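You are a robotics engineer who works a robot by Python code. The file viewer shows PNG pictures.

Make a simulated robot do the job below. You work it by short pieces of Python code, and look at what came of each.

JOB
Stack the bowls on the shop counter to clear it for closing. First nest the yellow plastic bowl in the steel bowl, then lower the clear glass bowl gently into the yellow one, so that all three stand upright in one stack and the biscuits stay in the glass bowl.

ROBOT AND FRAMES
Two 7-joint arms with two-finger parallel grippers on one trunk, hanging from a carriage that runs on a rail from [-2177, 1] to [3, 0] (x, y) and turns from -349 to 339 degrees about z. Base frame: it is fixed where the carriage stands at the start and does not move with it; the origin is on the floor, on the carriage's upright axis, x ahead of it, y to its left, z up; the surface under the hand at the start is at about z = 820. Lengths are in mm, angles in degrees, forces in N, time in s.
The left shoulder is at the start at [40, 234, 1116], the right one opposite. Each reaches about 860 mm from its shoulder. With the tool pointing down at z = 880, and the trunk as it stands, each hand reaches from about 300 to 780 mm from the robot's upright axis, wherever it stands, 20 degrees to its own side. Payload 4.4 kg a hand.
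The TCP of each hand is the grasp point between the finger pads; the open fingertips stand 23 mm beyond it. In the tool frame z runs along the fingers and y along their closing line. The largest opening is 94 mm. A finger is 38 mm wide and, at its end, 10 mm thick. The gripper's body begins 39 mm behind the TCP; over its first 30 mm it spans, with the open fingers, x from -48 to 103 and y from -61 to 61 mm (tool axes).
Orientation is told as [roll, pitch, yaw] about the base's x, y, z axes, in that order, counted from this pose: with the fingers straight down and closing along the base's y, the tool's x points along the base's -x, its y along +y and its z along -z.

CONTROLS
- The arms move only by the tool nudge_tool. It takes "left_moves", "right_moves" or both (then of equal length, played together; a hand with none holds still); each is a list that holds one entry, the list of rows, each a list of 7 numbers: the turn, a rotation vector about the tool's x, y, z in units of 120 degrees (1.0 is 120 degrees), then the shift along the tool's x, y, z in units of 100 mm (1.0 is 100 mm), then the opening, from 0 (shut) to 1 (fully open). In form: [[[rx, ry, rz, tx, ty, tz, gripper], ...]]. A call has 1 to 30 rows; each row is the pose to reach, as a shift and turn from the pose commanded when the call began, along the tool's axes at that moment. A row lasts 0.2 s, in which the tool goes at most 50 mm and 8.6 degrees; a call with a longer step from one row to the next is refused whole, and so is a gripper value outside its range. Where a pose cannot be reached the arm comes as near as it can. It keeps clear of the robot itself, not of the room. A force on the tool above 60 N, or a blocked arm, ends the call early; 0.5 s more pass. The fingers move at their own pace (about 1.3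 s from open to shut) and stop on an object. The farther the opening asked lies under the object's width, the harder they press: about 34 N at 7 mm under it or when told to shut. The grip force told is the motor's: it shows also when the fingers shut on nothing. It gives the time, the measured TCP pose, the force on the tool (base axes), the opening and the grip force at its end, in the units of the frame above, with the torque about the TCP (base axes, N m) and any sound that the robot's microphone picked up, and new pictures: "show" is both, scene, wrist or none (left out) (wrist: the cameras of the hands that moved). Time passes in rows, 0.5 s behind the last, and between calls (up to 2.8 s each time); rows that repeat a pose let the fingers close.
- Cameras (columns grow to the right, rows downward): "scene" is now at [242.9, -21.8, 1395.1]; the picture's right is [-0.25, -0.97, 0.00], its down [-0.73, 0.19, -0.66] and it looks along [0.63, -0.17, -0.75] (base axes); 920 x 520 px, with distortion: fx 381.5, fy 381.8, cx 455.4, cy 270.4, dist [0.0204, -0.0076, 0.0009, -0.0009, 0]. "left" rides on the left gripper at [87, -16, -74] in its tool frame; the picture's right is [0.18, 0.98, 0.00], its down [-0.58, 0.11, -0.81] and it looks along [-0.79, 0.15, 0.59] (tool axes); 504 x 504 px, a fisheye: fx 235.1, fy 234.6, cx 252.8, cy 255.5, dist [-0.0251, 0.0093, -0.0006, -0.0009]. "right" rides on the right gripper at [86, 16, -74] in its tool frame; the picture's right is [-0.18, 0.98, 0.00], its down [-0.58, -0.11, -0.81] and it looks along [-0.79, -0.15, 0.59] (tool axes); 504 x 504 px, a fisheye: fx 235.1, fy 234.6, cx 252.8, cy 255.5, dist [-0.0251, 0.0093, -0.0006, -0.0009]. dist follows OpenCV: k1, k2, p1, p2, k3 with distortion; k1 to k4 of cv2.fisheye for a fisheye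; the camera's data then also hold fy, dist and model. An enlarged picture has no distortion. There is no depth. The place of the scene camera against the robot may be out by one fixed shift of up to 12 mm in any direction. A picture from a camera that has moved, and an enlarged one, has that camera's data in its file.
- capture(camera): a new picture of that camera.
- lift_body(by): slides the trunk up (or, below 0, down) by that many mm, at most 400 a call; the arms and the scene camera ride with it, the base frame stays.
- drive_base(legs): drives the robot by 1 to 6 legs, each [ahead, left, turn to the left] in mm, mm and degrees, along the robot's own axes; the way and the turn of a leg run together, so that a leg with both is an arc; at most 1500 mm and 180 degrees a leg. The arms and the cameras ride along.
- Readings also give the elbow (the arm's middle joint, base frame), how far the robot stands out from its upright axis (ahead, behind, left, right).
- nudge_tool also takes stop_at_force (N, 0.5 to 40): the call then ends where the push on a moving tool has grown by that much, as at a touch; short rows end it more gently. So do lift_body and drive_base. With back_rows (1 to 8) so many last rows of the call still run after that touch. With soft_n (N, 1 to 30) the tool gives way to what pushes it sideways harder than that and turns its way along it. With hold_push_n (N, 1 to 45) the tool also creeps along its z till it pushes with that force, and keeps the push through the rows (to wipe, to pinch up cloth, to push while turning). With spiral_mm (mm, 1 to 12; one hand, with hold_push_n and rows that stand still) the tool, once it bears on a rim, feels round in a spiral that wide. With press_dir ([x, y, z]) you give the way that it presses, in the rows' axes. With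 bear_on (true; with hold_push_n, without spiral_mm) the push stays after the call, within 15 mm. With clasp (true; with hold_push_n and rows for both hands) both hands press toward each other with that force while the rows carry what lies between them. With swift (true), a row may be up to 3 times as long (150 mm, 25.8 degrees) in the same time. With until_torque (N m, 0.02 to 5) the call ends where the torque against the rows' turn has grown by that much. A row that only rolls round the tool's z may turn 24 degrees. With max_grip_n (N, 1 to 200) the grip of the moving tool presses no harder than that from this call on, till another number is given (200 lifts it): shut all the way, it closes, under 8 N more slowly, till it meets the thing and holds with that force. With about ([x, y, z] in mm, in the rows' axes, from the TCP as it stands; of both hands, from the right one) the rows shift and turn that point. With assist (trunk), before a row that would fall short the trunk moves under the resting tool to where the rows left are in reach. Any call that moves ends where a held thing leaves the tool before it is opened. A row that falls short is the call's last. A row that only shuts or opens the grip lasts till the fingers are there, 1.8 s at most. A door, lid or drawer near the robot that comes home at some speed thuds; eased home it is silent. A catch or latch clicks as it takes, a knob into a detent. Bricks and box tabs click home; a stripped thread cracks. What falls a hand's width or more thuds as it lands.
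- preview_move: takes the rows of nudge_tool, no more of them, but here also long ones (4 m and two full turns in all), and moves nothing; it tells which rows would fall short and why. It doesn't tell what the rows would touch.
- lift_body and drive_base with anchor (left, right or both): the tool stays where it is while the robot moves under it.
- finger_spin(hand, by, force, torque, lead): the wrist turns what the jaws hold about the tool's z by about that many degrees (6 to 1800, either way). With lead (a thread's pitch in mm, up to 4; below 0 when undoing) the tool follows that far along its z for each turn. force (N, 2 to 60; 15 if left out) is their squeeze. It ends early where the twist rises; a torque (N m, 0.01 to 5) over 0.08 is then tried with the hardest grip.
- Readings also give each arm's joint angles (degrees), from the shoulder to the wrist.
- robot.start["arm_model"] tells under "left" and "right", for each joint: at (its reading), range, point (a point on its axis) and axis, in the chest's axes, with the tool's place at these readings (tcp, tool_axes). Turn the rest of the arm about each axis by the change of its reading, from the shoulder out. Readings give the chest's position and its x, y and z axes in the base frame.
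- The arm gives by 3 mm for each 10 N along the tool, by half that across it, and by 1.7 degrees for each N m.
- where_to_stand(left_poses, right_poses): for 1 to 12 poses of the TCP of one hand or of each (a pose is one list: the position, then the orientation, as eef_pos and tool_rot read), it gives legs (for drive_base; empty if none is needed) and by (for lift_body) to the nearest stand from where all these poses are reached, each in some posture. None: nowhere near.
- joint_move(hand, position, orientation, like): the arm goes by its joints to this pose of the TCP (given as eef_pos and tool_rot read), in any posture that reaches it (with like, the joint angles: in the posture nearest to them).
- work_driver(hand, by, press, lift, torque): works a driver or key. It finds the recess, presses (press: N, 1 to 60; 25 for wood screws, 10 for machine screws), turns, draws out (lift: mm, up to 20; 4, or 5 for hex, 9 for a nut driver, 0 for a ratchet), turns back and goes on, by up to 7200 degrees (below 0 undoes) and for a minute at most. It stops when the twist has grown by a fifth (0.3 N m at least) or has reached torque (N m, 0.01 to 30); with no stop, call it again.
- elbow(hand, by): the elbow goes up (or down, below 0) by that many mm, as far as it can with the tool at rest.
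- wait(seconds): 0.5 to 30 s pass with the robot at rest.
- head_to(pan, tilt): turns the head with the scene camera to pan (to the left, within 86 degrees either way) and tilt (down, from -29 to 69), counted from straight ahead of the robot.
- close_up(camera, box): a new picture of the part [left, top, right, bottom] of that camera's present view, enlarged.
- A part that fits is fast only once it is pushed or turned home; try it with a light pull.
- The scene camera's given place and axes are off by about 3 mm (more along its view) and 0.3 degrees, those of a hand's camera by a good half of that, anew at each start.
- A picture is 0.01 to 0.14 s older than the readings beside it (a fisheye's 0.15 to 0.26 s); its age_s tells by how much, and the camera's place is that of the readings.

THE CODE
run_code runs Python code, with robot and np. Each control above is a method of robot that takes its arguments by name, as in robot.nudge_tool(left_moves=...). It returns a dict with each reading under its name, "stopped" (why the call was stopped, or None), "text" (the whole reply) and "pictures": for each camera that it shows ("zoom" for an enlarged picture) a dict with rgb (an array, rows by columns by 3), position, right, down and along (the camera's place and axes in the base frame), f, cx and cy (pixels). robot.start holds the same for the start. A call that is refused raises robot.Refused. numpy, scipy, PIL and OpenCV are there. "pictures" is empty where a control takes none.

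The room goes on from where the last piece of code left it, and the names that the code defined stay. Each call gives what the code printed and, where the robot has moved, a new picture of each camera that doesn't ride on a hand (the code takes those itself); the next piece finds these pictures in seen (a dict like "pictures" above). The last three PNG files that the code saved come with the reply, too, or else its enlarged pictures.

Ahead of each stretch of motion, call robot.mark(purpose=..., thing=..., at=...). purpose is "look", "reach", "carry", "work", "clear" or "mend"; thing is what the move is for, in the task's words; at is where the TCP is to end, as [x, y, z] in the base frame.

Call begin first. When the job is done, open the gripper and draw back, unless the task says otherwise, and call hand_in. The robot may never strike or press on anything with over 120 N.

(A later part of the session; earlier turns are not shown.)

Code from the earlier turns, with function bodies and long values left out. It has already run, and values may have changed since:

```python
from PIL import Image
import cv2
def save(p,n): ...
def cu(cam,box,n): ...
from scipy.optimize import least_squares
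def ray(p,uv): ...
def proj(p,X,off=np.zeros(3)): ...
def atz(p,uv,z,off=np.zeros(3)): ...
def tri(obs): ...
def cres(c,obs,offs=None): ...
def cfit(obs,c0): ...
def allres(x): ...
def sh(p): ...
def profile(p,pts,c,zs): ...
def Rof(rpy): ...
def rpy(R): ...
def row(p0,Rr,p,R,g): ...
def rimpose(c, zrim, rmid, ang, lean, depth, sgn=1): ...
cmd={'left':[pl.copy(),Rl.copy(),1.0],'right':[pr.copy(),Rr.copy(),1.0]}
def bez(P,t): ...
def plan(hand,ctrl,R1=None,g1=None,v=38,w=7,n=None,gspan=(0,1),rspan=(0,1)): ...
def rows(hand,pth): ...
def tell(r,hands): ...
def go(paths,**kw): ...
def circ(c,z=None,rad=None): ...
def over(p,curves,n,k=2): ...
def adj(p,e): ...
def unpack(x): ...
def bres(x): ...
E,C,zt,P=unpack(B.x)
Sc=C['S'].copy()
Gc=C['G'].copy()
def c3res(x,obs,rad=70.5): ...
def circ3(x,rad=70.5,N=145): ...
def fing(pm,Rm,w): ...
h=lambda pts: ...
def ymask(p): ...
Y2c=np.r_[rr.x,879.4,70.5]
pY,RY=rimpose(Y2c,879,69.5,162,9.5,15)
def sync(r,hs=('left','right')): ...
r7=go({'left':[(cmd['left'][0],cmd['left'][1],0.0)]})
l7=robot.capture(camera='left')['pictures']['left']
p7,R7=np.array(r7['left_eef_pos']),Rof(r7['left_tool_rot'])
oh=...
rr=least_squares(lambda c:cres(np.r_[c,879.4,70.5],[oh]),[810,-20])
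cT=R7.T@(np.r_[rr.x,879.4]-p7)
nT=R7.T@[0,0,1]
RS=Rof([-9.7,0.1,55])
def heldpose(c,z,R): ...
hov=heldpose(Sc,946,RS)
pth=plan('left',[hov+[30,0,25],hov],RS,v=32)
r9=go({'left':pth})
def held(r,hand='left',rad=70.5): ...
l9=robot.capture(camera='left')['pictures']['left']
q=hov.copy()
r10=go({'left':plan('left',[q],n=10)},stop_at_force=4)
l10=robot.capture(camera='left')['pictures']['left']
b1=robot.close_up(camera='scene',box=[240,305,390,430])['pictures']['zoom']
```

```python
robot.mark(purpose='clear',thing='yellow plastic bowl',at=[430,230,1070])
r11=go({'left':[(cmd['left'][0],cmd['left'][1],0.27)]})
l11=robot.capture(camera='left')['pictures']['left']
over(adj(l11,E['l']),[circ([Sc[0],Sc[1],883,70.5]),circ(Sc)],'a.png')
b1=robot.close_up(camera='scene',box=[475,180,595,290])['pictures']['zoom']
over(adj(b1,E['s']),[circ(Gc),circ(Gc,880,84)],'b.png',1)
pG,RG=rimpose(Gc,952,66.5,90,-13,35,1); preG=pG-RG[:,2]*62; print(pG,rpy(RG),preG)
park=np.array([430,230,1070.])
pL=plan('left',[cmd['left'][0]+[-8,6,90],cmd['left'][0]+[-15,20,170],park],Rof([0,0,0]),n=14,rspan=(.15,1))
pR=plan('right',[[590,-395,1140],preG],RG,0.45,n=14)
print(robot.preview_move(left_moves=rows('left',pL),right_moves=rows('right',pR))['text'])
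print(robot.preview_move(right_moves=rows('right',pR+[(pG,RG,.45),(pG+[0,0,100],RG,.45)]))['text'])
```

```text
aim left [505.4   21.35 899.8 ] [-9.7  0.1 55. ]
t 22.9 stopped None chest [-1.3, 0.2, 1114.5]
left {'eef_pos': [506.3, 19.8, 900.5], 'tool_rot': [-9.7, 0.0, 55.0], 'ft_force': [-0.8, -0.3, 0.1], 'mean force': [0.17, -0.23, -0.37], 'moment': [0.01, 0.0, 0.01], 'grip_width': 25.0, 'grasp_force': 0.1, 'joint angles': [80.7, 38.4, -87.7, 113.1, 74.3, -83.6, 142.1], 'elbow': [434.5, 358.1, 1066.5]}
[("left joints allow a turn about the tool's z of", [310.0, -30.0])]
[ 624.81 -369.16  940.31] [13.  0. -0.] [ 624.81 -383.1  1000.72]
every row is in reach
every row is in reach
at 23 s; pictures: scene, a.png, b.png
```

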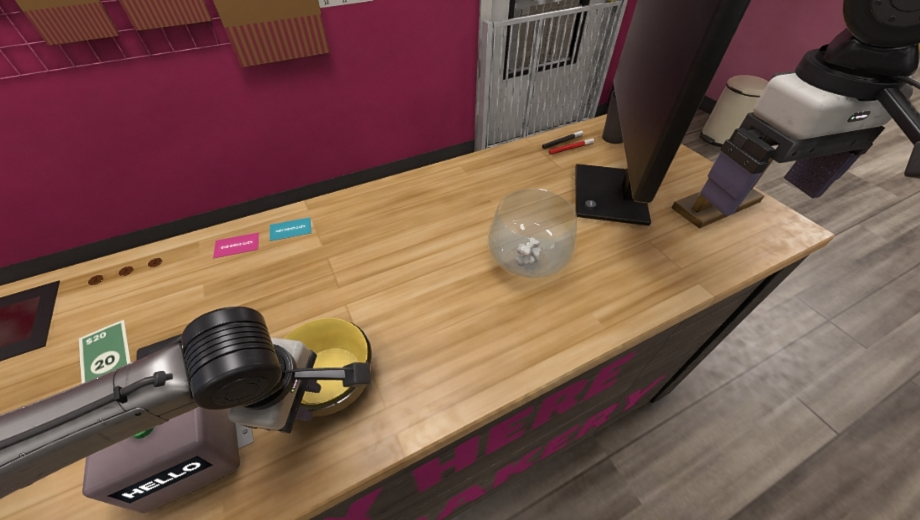

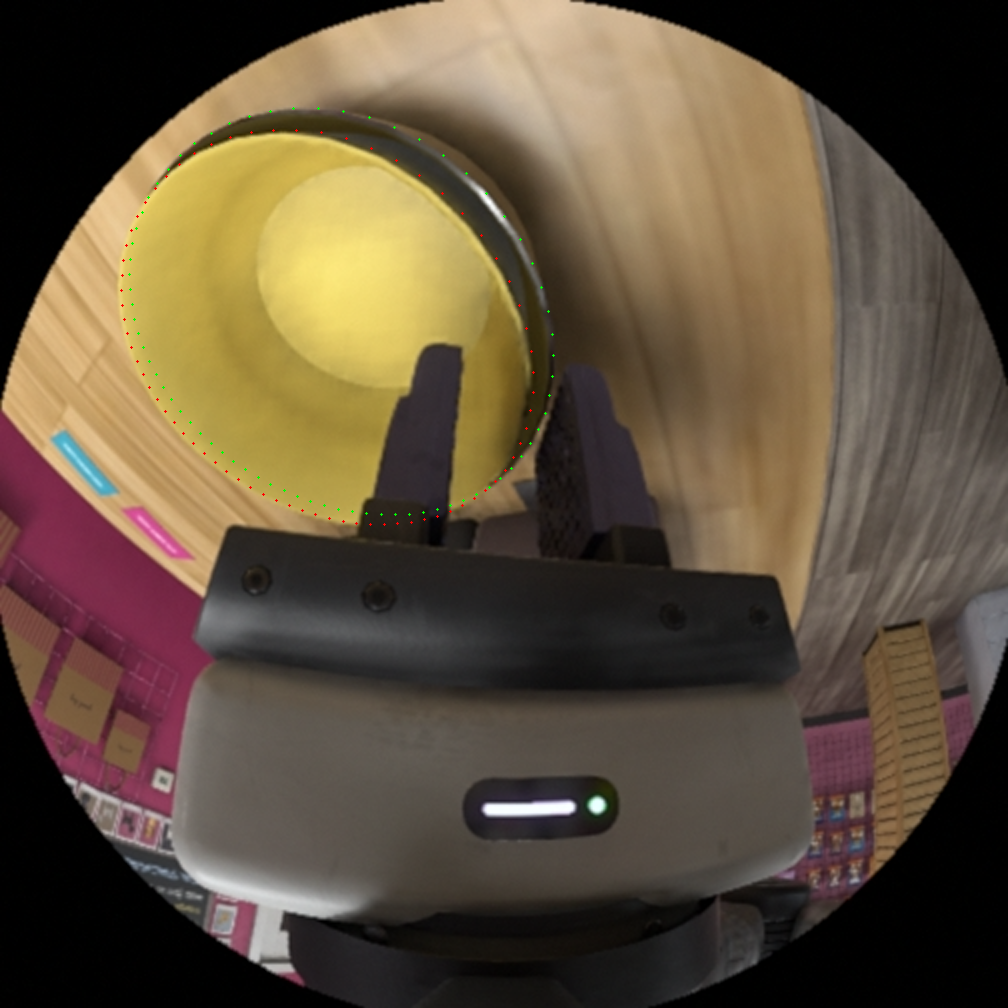

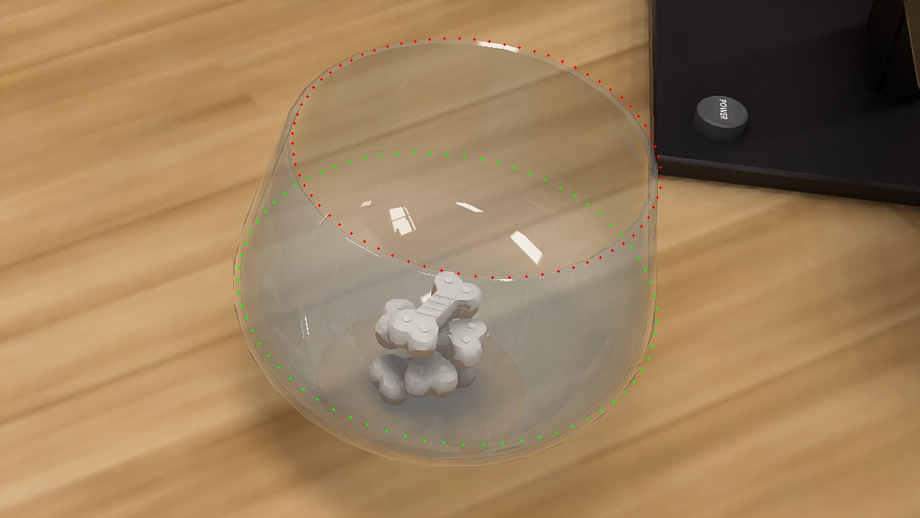

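```python
pL=plan('left',[cmd['left'][0]+[-8,6,90],cmd['left'][0]+[-15,20,170],park],Rof([0,0,0]),1.0,n=13,rspan=(.15,1),gspan=(.2,1))
robot.mark(purpose='clear',thing='yellow plastic bowl',at=[430,230,1070])
r12=go({'left':pL})
if not r12['stopped']:
    robot.mark(purpose='reach',thing='clear glass bowl',at=[float(a) for a in pG])
    r13=go({'right':plan('right',[[590,-395,1140],preG],RG,0.5,n=13)})
    g13=robot.capture(camera='right')['pictures']['right']
    over(adj(g13,E['r']),[circ(Gc),circ(Gc,880,84),circ(Sc)],'a.png')
```

```text
aim left [ 430.  230. 1070.] [-0.  0. -0.]
t 26.0 stopped None chest [-0.0, 0.6, 1113.3]
left {'eef_pos': [428.2, 229.5, 1070.7], 'tool_rot': [-0.1, -0.3, 0.1], 'ft_force': [0.2, -0.8, 0.1], 'moment': [0.01, 0.03, -0.01], 'grip_width': 94.1, 'grasp_force': 0.2, 'joint angles': [95.5, 69.5, -73.5, 129.0, 105.2, -105.2, 73.9], 'elbow': [313.9, 518.9, 1136.7]}
[("left joints allow a turn about the tool's z of", [240.0, -100.0])]
aim right [ 624.81 -383.1  1000.72] [13.  0. -0.]
t 29.0 stopped None chest [0.5, 0.2, 1116.6]
right {'eef_pos': [624.7, -382.4, 999.7], 'tool_rot': [12.9, -0.1, 0.3], 'ft_force': [0.6, 0.3, -0.3], 'moment': [0.03, -0.01, 0.01], 'grip_width': 47.3, 'grasp_force': 0.1, 'joint angles': [94.1, 27.1, -91.2, 50.0, 105.0, -90.5, 11.0], 'elbow': [298.9, -453.1, 1138.3]}
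[("right joints allow a turn about the tool's z of", [160.0, -180.0])]
at 29 s; pictures: scene, a.png
```

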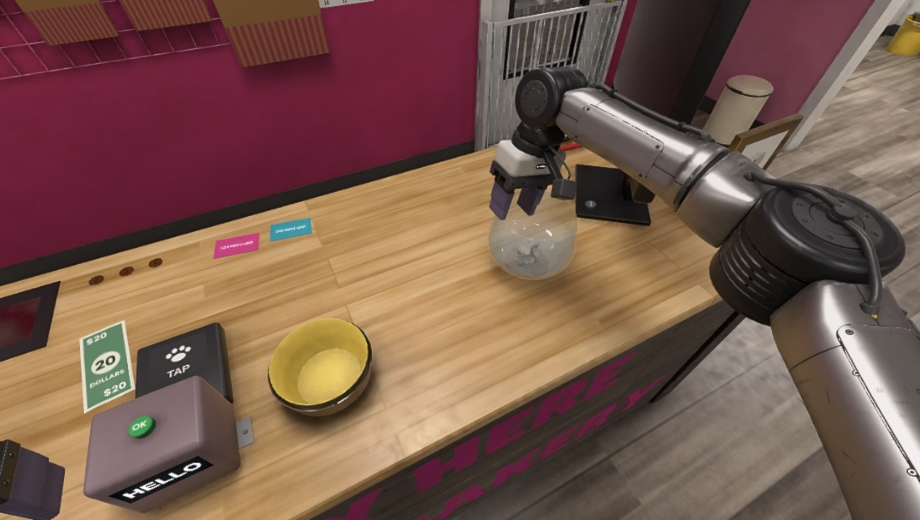

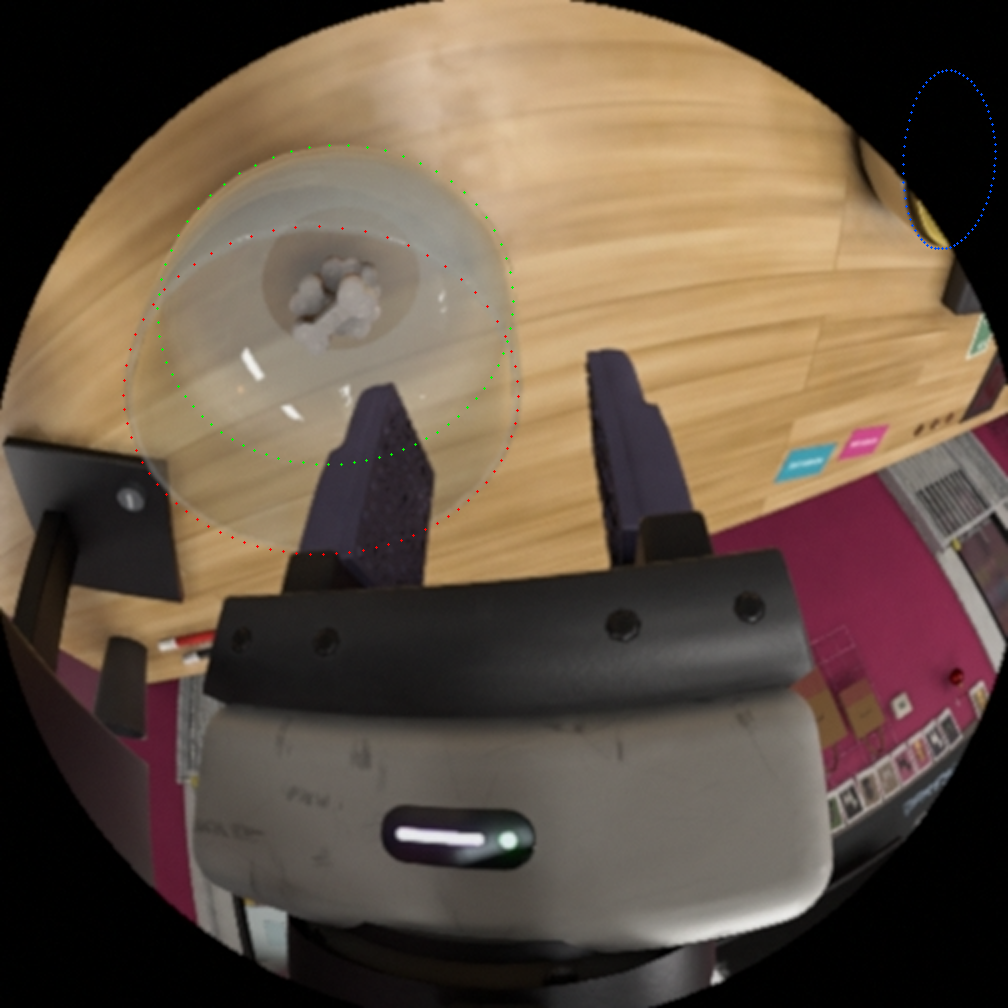

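```python
c1=robot.close_up(camera='right',box=[55,65,275,285])['pictures']['zoom']
over(adj(c1,E['r']),[circ(Gc)],'a.png')
c2=robot.close_up(camera='scene',box=[255,310,385,425])['pictures']['zoom']
over(adj(c2,E['s']),[circ([Sc[0],Sc[1],883,70.5]),circ(Sc)],'b.png',1)
l13=robot.capture(camera='left')['pictures']['left']
over(adj(l13,E['l']),[circ([Sc[0],Sc[1],883,70.5]),circ(Sc),circ([Sc[0],Sc[1],986,68.6])],'c.png')
```

```text
at 29 s; pictures: a.png, b.png, c.png
```

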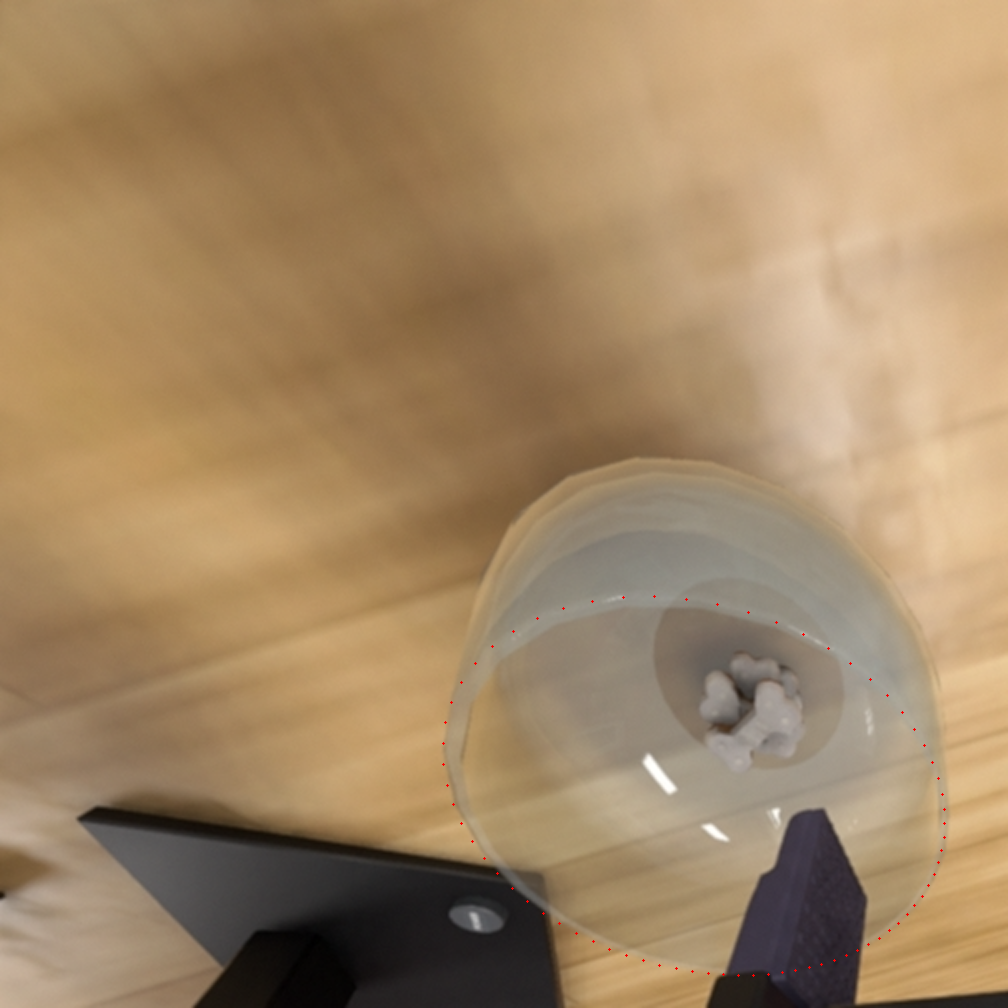

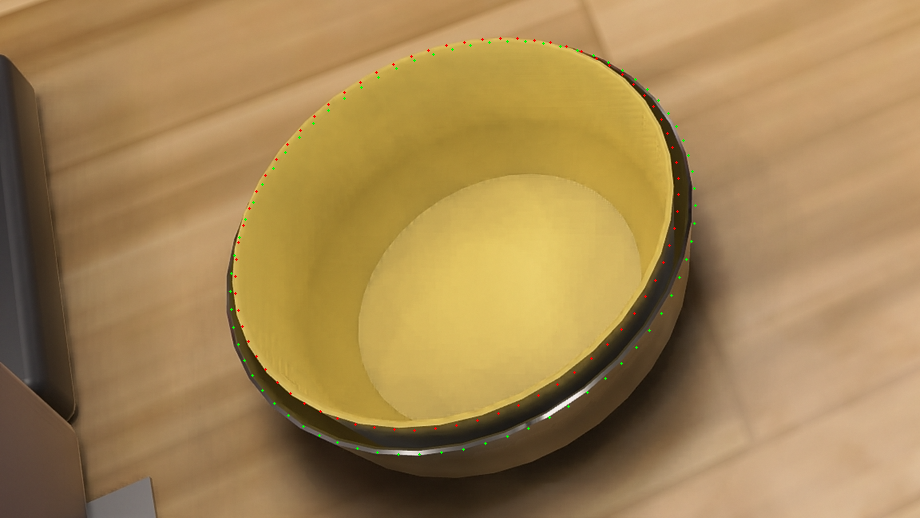

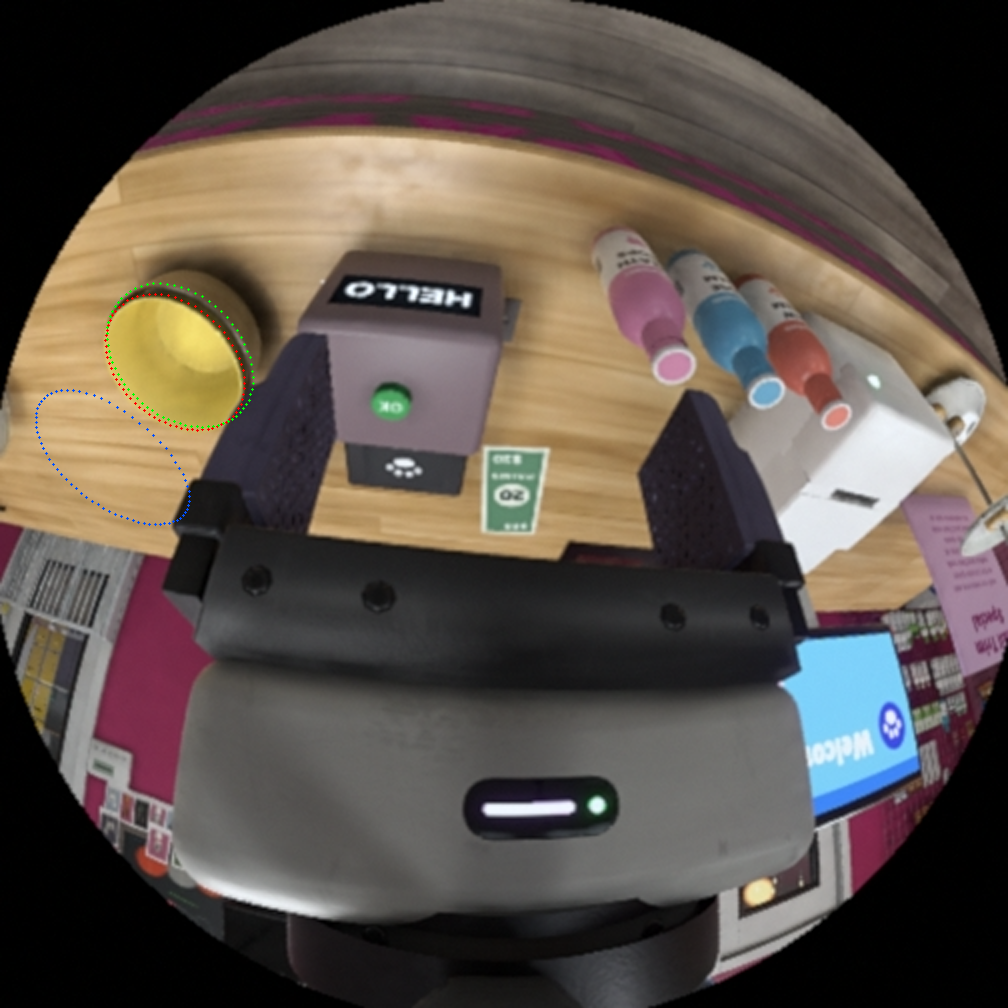

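```python
pG,RG=rimpose(Gc,952.5,65.3,90,-13,35,1)
robot.mark(purpose='reach',thing='clear glass bowl',at=[float(a) for a in pG])
r14=go({'right':plan('right',[pG],RG,0.36,n=7)})
g14=robot.capture(camera='right')['pictures']['right']
over(adj(g14,E['r']),[circ(Gc),circ(Gc,880,84)],'a.png')
b14=robot.close_up(camera='scene',box=[475,170,595,290])['pictures']['zoom']
over(adj(b14,E['s']),[circ(Gc),circ(Gc,880,84)],'b.png',1)
```

```text
aim right [ 624.81 -370.36  940.81] [13.  0. -0.]
t 31.0 stopped None chest [-0.7, -0.4, 1118.7]
right {'eef_pos': [623.7, -369.4, 939.6], 'tool_rot': [12.8, -0.1, 0.3], 'ft_force': [0.1, -0.4, 0.5], 'moment': [0.01, 0.02, -0.02], 'grip_width': 33.2, 'grasp_force': 0.1, 'joint angles': [89.4, 26.9, -92.8, 51.9, 104.0, -84.6, 11.8], 'elbow': [300.9, -446.9, 1110.3]}
[("right joints allow a turn about the tool's z of", [160.0, -180.0])]
at 31 s; pictures: scene, a.png, b.png
```

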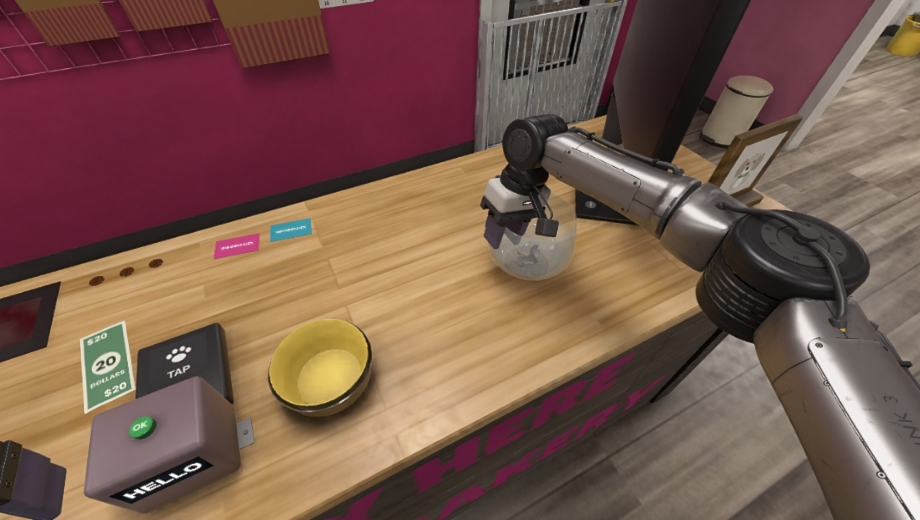

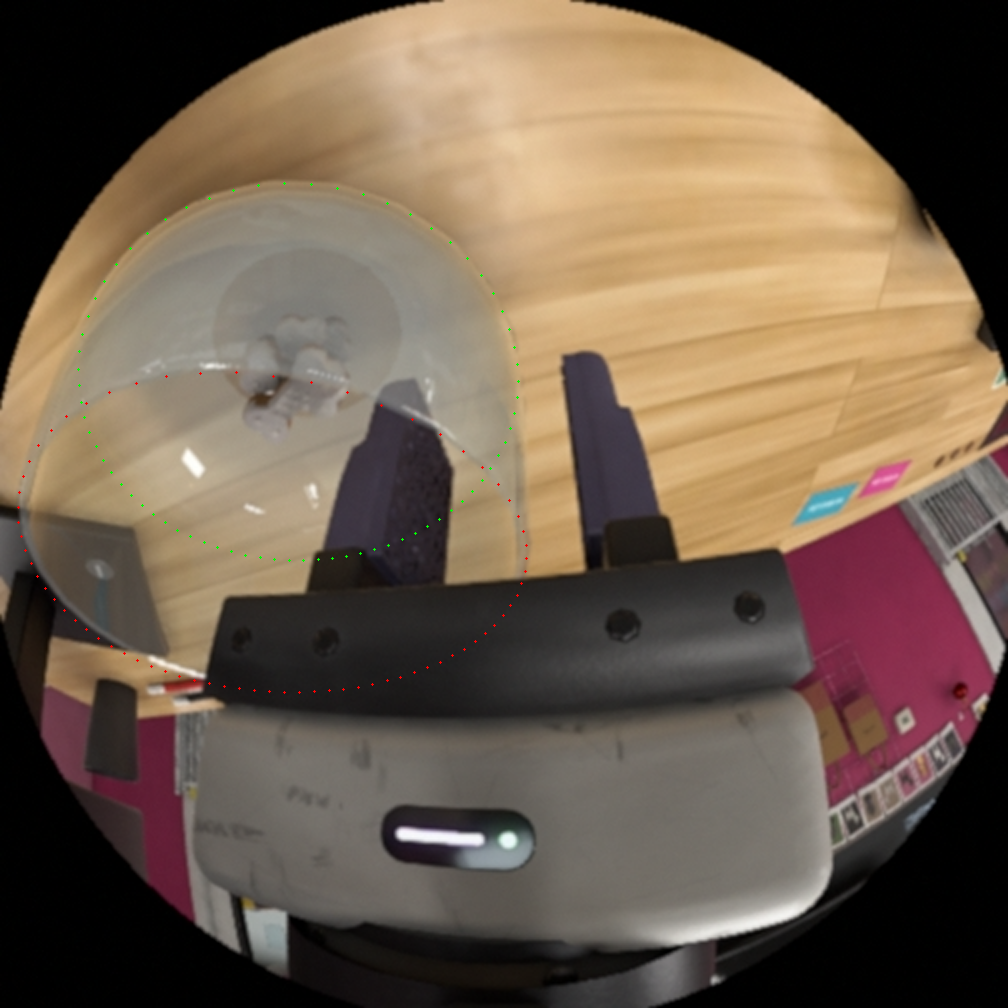

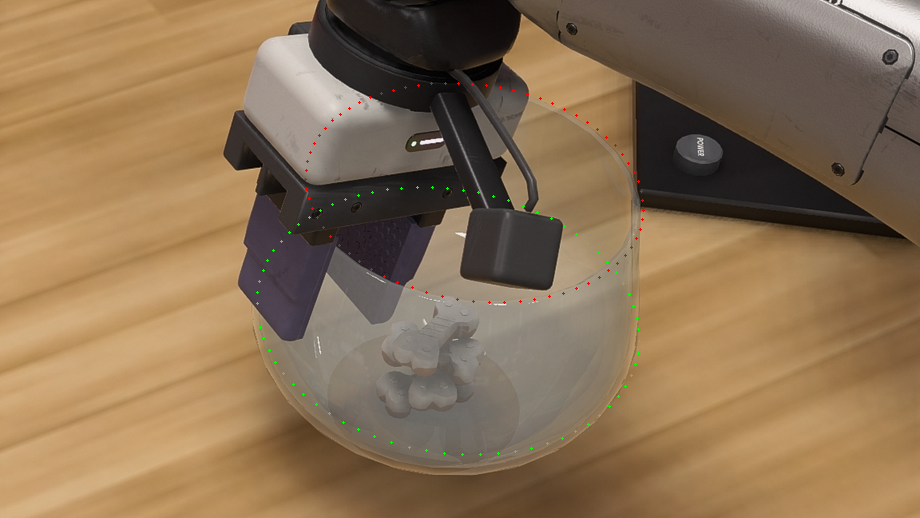

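```python
r15=go({'right':[(cmd['right'][0],cmd['right'][1],0.0)]},max_grip_n=32)
g15=robot.capture(camera='right')['pictures']['right']
over(adj(g15,E['r']),[circ(Gc),circ(Gc,880,84)],'a.png')
if not r15['stopped'] and 2<r15['right_grip_width']<12 and r15['right_grasp_force']>20:
    q=pG+np.array([-8,45,92.])
    robot.mark(purpose='carry',thing='clear glass bowl',at=[561,52,975])
    r16=go({'right':plan('right',[pG+[0,0,80],q],n=10)})
    g16=robot.capture(camera='right')['pictures']['right']
    d=np.array(r16['right_eef_pos'])-r15['right_eef_pos']
    over(adj(g16,E['r']),[circ(Gc)+d,circ(Gc,880,84)+d],'b.png')
```

```text
aim right [ 624.81 -370.36  940.81] [13.  0. -0.]
t 31.8 stopped None chest [-0.6, -0.2, 1118.7]
right {'eef_pos': [624.0, -368.9, 939.8], 'tool_rot': [12.8, -0.3, 0.4], 'ft_force': [0.3, 1.2, 0.2], 'mean force': [0.41, 0.51, 0.48], 'moment': [-0.04, -0.18, 0.08], 'grip_width': 6.2, 'grasp_force': 34.1, 'joint angles': [89.4, 26.9, -92.8, 52.1, 103.9, -84.3, 11.8], 'elbow': [300.9, -446.9, 1110.3]}
[("right joints allow a turn about the tool's z of", [160.0, -180.0])]
aim right [ 616.81 -325.36 1032.81] [13.  0. -0.]
t 34.3 stopped None chest [-1.0, -0.2, 1119.1]
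right {'eef_pos': [615.7, -325.1, 1033.1], 'tool_rot': [13.2, -0.2, 0.2], 'ft_force': [-0.2, -1.0, -4.5], 'moment': [0.32, -0.03, 0.02], 'grip_width': 6.2, 'grasp_force': 34.2, 'joint angles': [96.5, 26.2, -90.1, 58.3, 105.9, -90.8, 20.6], 'elbow': [300.7, -445.1, 1158.7]}
[("right joints allow a turn about the tool's z of", [150.0, -190.0])]
at 34 s; pictures: scene, a.png, b.png
```

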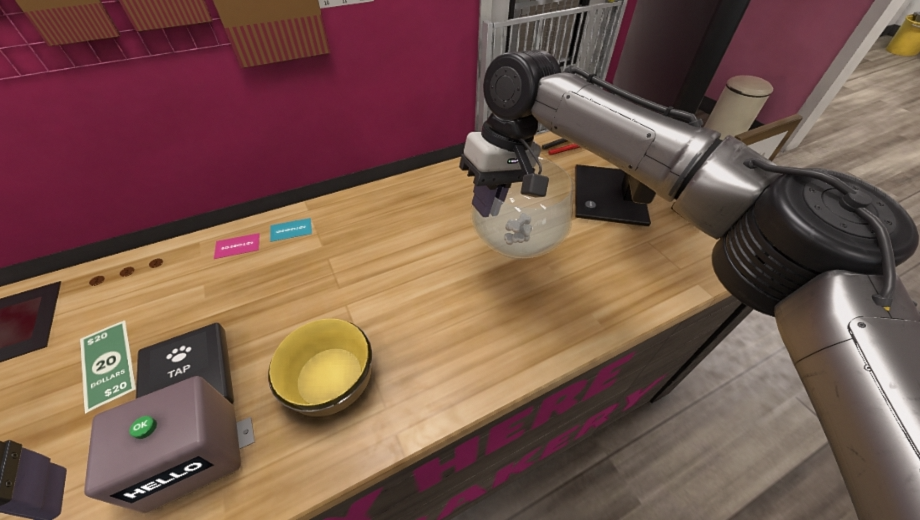

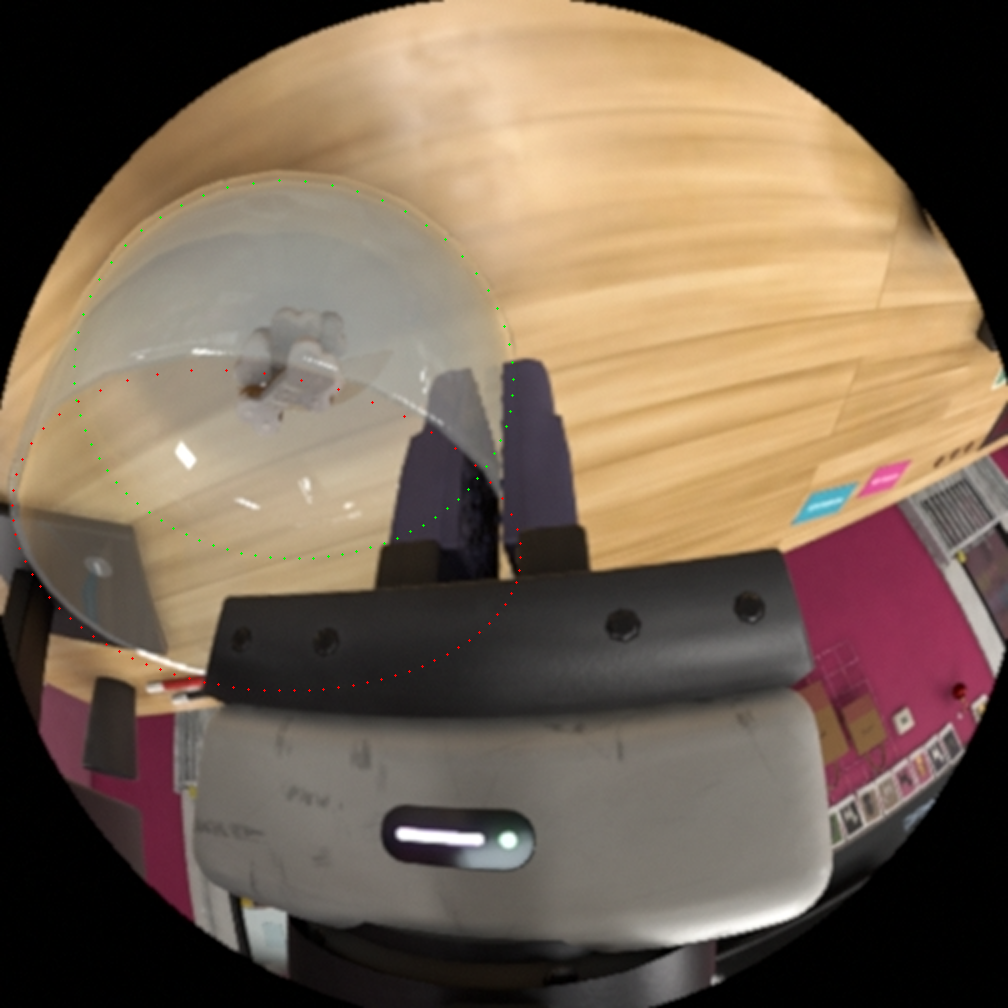

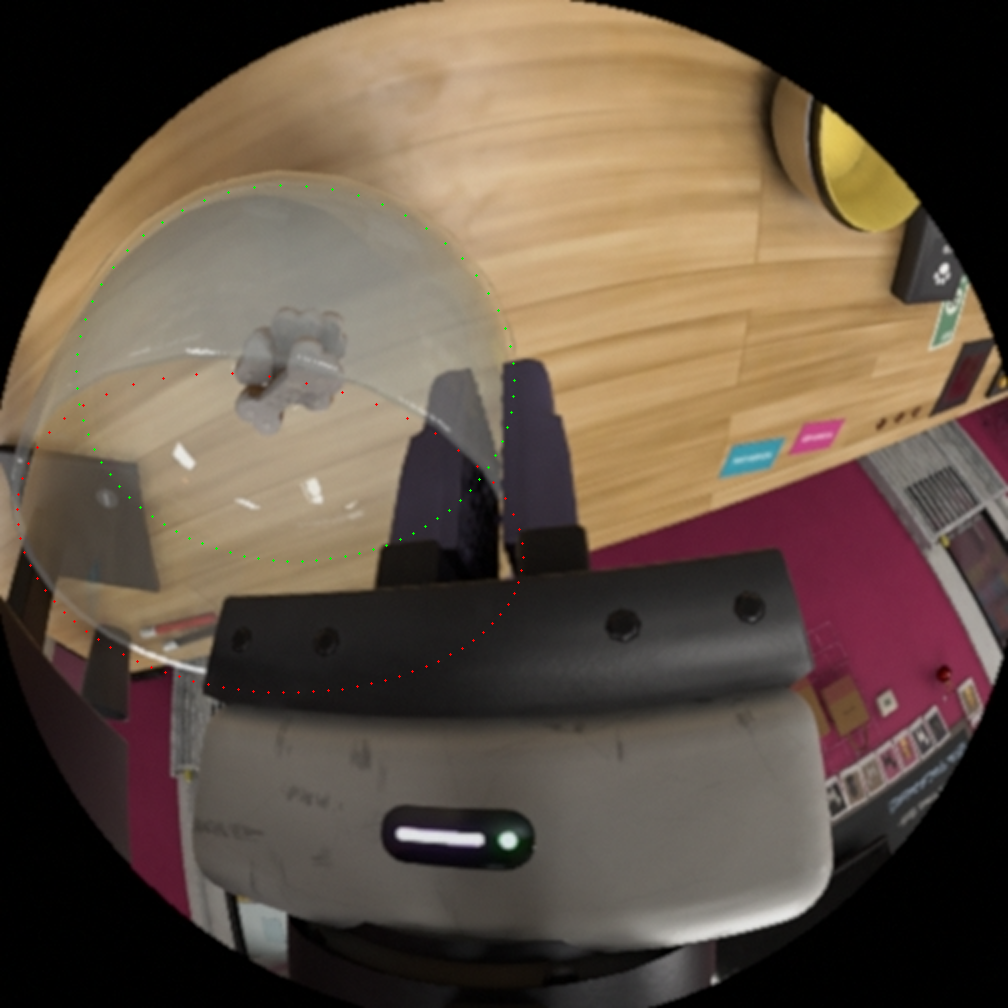

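```python
def big(p,n,k=2): Image.fromarray(cv2.resize(p['rgb'],None,fx=k,fy=k,interpolation=cv2.INTER_CUBIC)).save(n)
def avg(cam,n=4):
    ps=[robot.capture(camera=cam)['pictures'][cam] for _ in range(n)]; p=dict(ps[0]); p['rgb']=np.mean([a['rgb'] for a in ps],0).astype(np.uint8); return p
g16=avg('right')
def crop4(p,n): Image.fromarray(cv2.resize(p['rgb'][75:350,0:275],None,fx=4,fy=4,interpolation=cv2.INTER_CUBIC)).save(n)
crop4(g16,'a.png'); crop4(g14,'b.png')
b16=cu('scene',[465,145,585,265],'c.png')
```

```text
c.png (518, 920, 3) {'position': array([ 232.8,  -71.9, 1397. ]), 'right': array([-0.45, -0.89,  0.  ]), 'down': array([-0.67,  0.34, -0.66]), 'along': array([ 0.59, -0.3 , -0.76]), 'f': 1649.3, 'cx': 159.4, 'cy': 540.8, 'age_s': 0.092}
at 34 s; pictures: a.png, b.png, c.png
```

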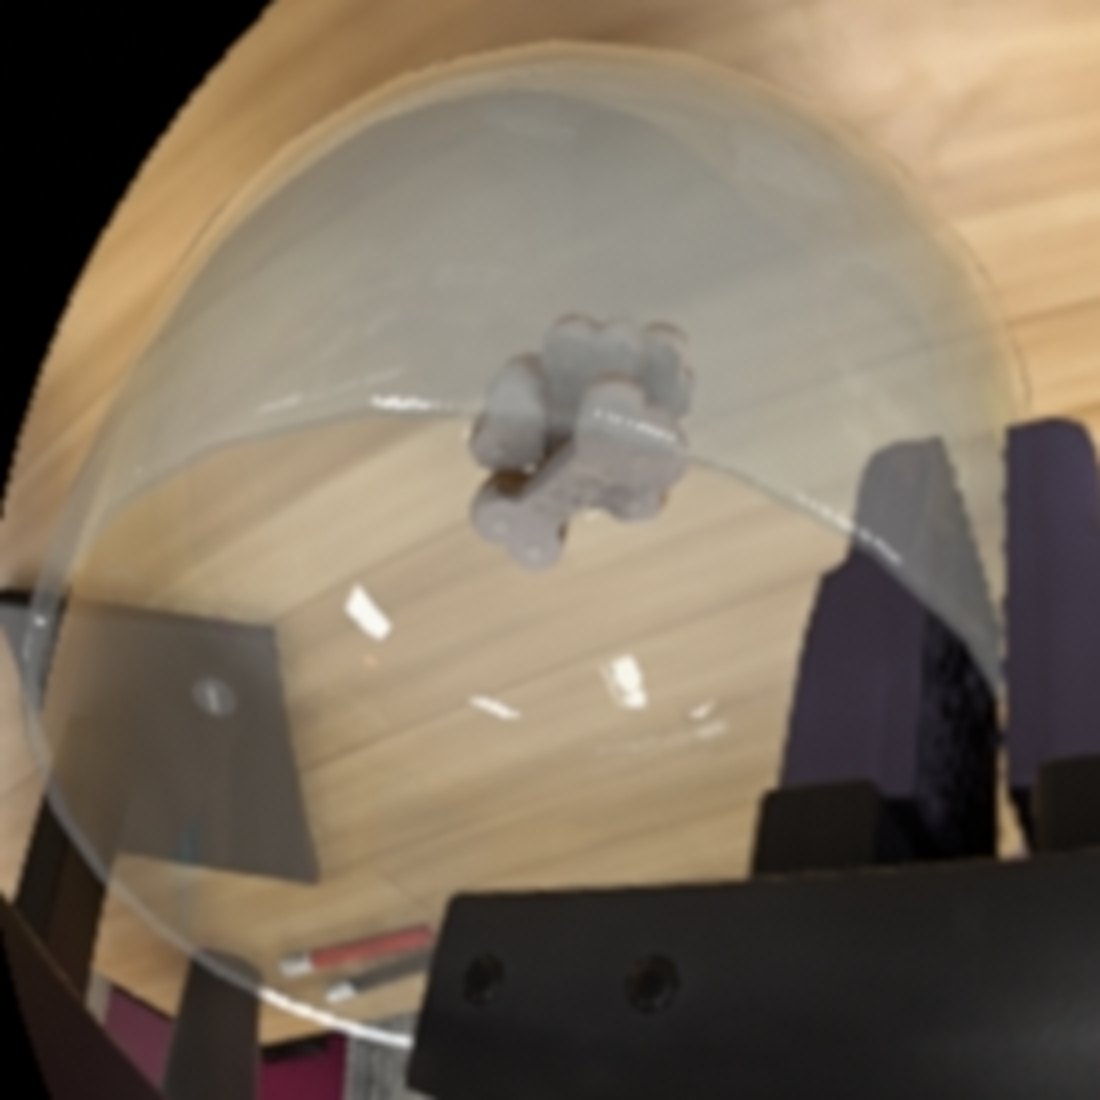

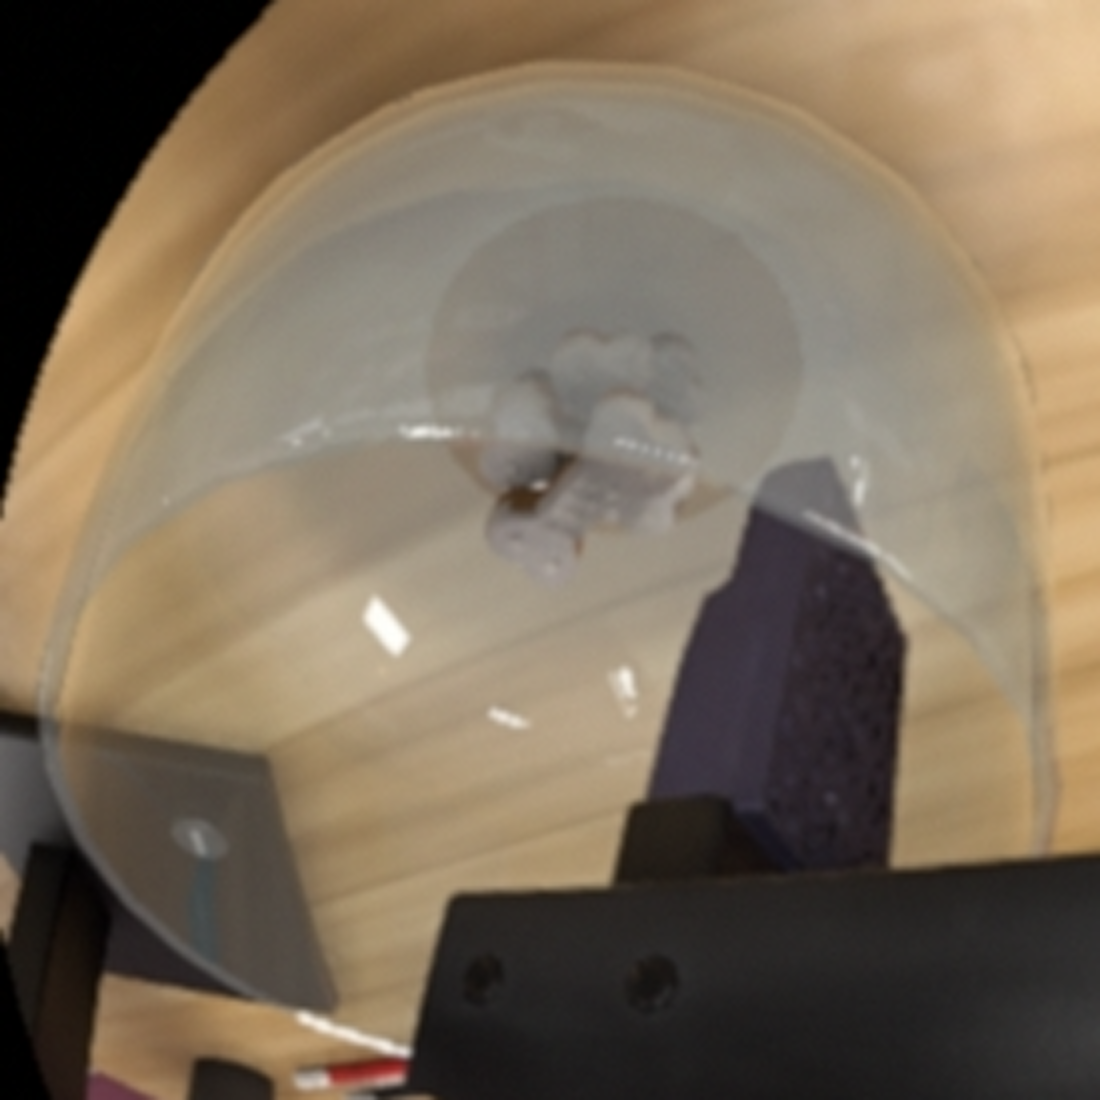

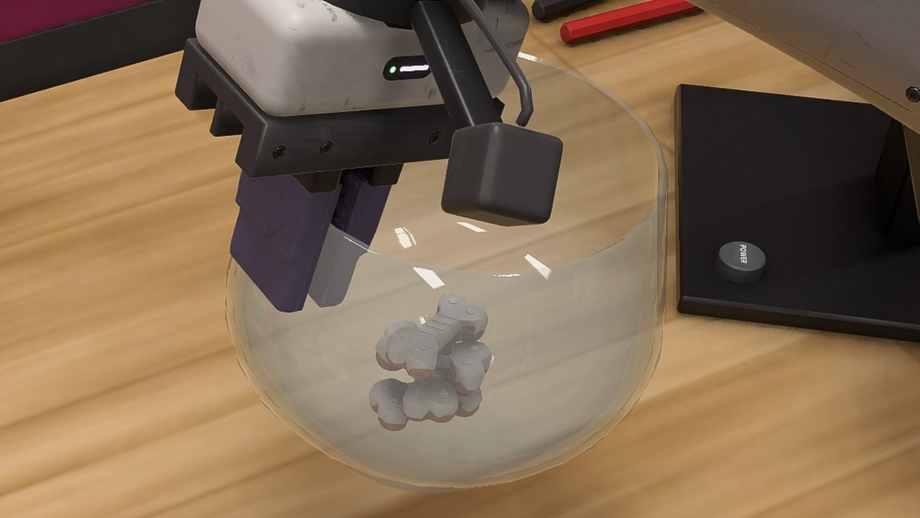

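```python
from scipy.interpolate import PchipInterpolator
prof=PchipInterpolator(np.array([821,828,836,844,852,860,868,876,884,892,900,908,924,952.5])-952.5,[40,47,56,64,71,77,81.2,83.6,84.2,83,81.3,79.4,75.8,69.5])
ZS=np.linspace(-131.5,0,200)
def silres(x,obs):
    c=x[:3]; n=np.array([x[3],x[4],1.]); n/=np.linalg.norm(n); out=[]
    for p,pts in obs:
        for d in ray(p,pts):
            cs=c+np.outer(ZS,n); t=((cs-p['position'])@n)/(d@n); P=p['position']+np.outer(t,d)
            out.append((np.linalg.norm(P-cs,axis=1)-prof(ZS)).min())
    return np.array(out)
def gfit(rim,sil,x0):
    rr=least_squares(lambda x:np.r_[c3res(x,rim,68.6),silres(x,sil)],x0); return rr.x,rr.fun.std()
c4=lambda pts:(np.array(pts)+.5)/4-.5+[0,75]
np.set_printoptions(precision=3)
A=adj(g14,E['r'])
rim14=[(A,c4([(165,500),(300,442),(425,431),(650,450),(830,525),(900,572),(1040,740),(1048,800),(50,740),(75,840),(150,925),(230,982),(300,1017),(405,1053)]))]
sil14=[(A,c4([(155,345),(215,240),(300,155),(410,95),(560,62),(660,66),(800,108),(910,183),(985,280),(1028,375),(1040,500)]))]
f14=gfit(rim14,sil14,np.r_[Gc[:3],0,0]); print(f14)
A=adj(g16,E['r'])
rim16=[(A,c4([(137,472),(280,405),(405,403),(635,427),(830,512),(895,556),(33,700),(55,795),(120,890),(200,955),(265,993),(405,1042)]))]
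sil16=[(A,c4([(140,330),(210,215),(300,130),(410,72),(555,41),(680,55),(800,100),(900,167),(980,265),(1022,360)]))]
f16=gfit(rim16,sil16,np.r_[Gc[:3]+d,0,0]); print(f16, Gc[:3]+d)
A=adj(b16,E['s'])
rimS=[(A,[(355,241),(420,266),(500,275),(570,265),(630,235),(660,192),(655,145),(620,100),(570,70),(528,56)])]
silS=[(A,[(226,300),(233,348),(260,398),(310,445),(370,475),(450,487),(520,479),(580,452),(630,408),(657,360),(665,300)])]
print(gfit(rimS,silS,f16[0])); fb=gfit(rim16+rimS,sil16+silS,f16[0]); print(fb)
```

```text
(array([ 624.606, -438.317,  950.005,    0.003,    0.   ]), np.float64(0.4144286572291073))
(array([ 612.993, -394.847, 1042.322,    0.001,   -0.017]), np.float64(0.43735688815393353)) [ 616.513 -394.555 1045.546]
(array([ 614.815, -392.832, 1042.845,   -0.001,   -0.006]), np.float64(0.3060194940691138))
(array([ 614.076, -393.272, 1042.846,    0.004,   -0.011]), np.float64(0.8248098510798105))
at 34 s; pictures: none, as the robot has not moved
```

```python
p16,R16=np.array(r16['right_eef_pos']),Rof(r16['right_tool_rot'])
cT=R16.T@(np.array([614.0,-393.8,1042.7])-p16); n=np.array([.001,-.012,1]); nT=R16.T@(n/np.linalg.norm(n))
Yn=np.array([560.7,-16.7,883,70.5])
RP=Rof([12.3,0,0])
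hov=heldpose(Yn,1028,Rof([12.5,-.2,.2])); print(hov)
pth=plan('right',[[580,-120,1045],hov+[0,-20,18],hov],RP,n=18)
print(robot.preview_move(right_moves=rows('right',pth+[(hov-[0,0,50],RP,0)]))['text'])
robot.mark(purpose='carry',thing='clear glass bowl',at=[float(a) for a in heldpose(Yn,984,RP)])
r17=go({'right':pth})
g17=avg('right')
over(adj(g17,E['r']),[held(r17,'right',68.6),circ(Yn)],'a.png')
b17=robot.close_up(camera='scene',box=[215,235,400,430])['pictures']['zoom']
over(adj(b17,E['s']),[held(r17,'right',68.6),circ(Yn)],'b.png',1)
l17=avg('left')
over(adj(l17,E['l']),[held(r17,'right',68.6),circ(Yn)],'c.png')
```

```text
[ 562.403   51.878 1017.561]
every row is in reach
aim right [ 562.403   51.878 1017.561] [12.3  0.   0. ]
t 38.3 stopped None chest [-0.9, 0.3, 1115.7]
right {'eef_pos': [562.1, 53.2, 1016.1], 'tool_rot': [12.7, -0.1, 0.1], 'ft_force': [-0.5, 0.1, -4.6], 'moment': [0.34, -0.04, -0.01], 'grip_width': 6.2, 'grasp_force': 34.2, 'joint angles': [97.8, -6.5, -91.9, 63.5, 104.9, -80.3, 57.3], 'elbow': [364.5, -240.2, 1163.9]}
[("right joints allow a turn about the tool's z of", [120.0, -230.0])]
at 38 s; pictures: scene, a.png, b.png, c.png
```

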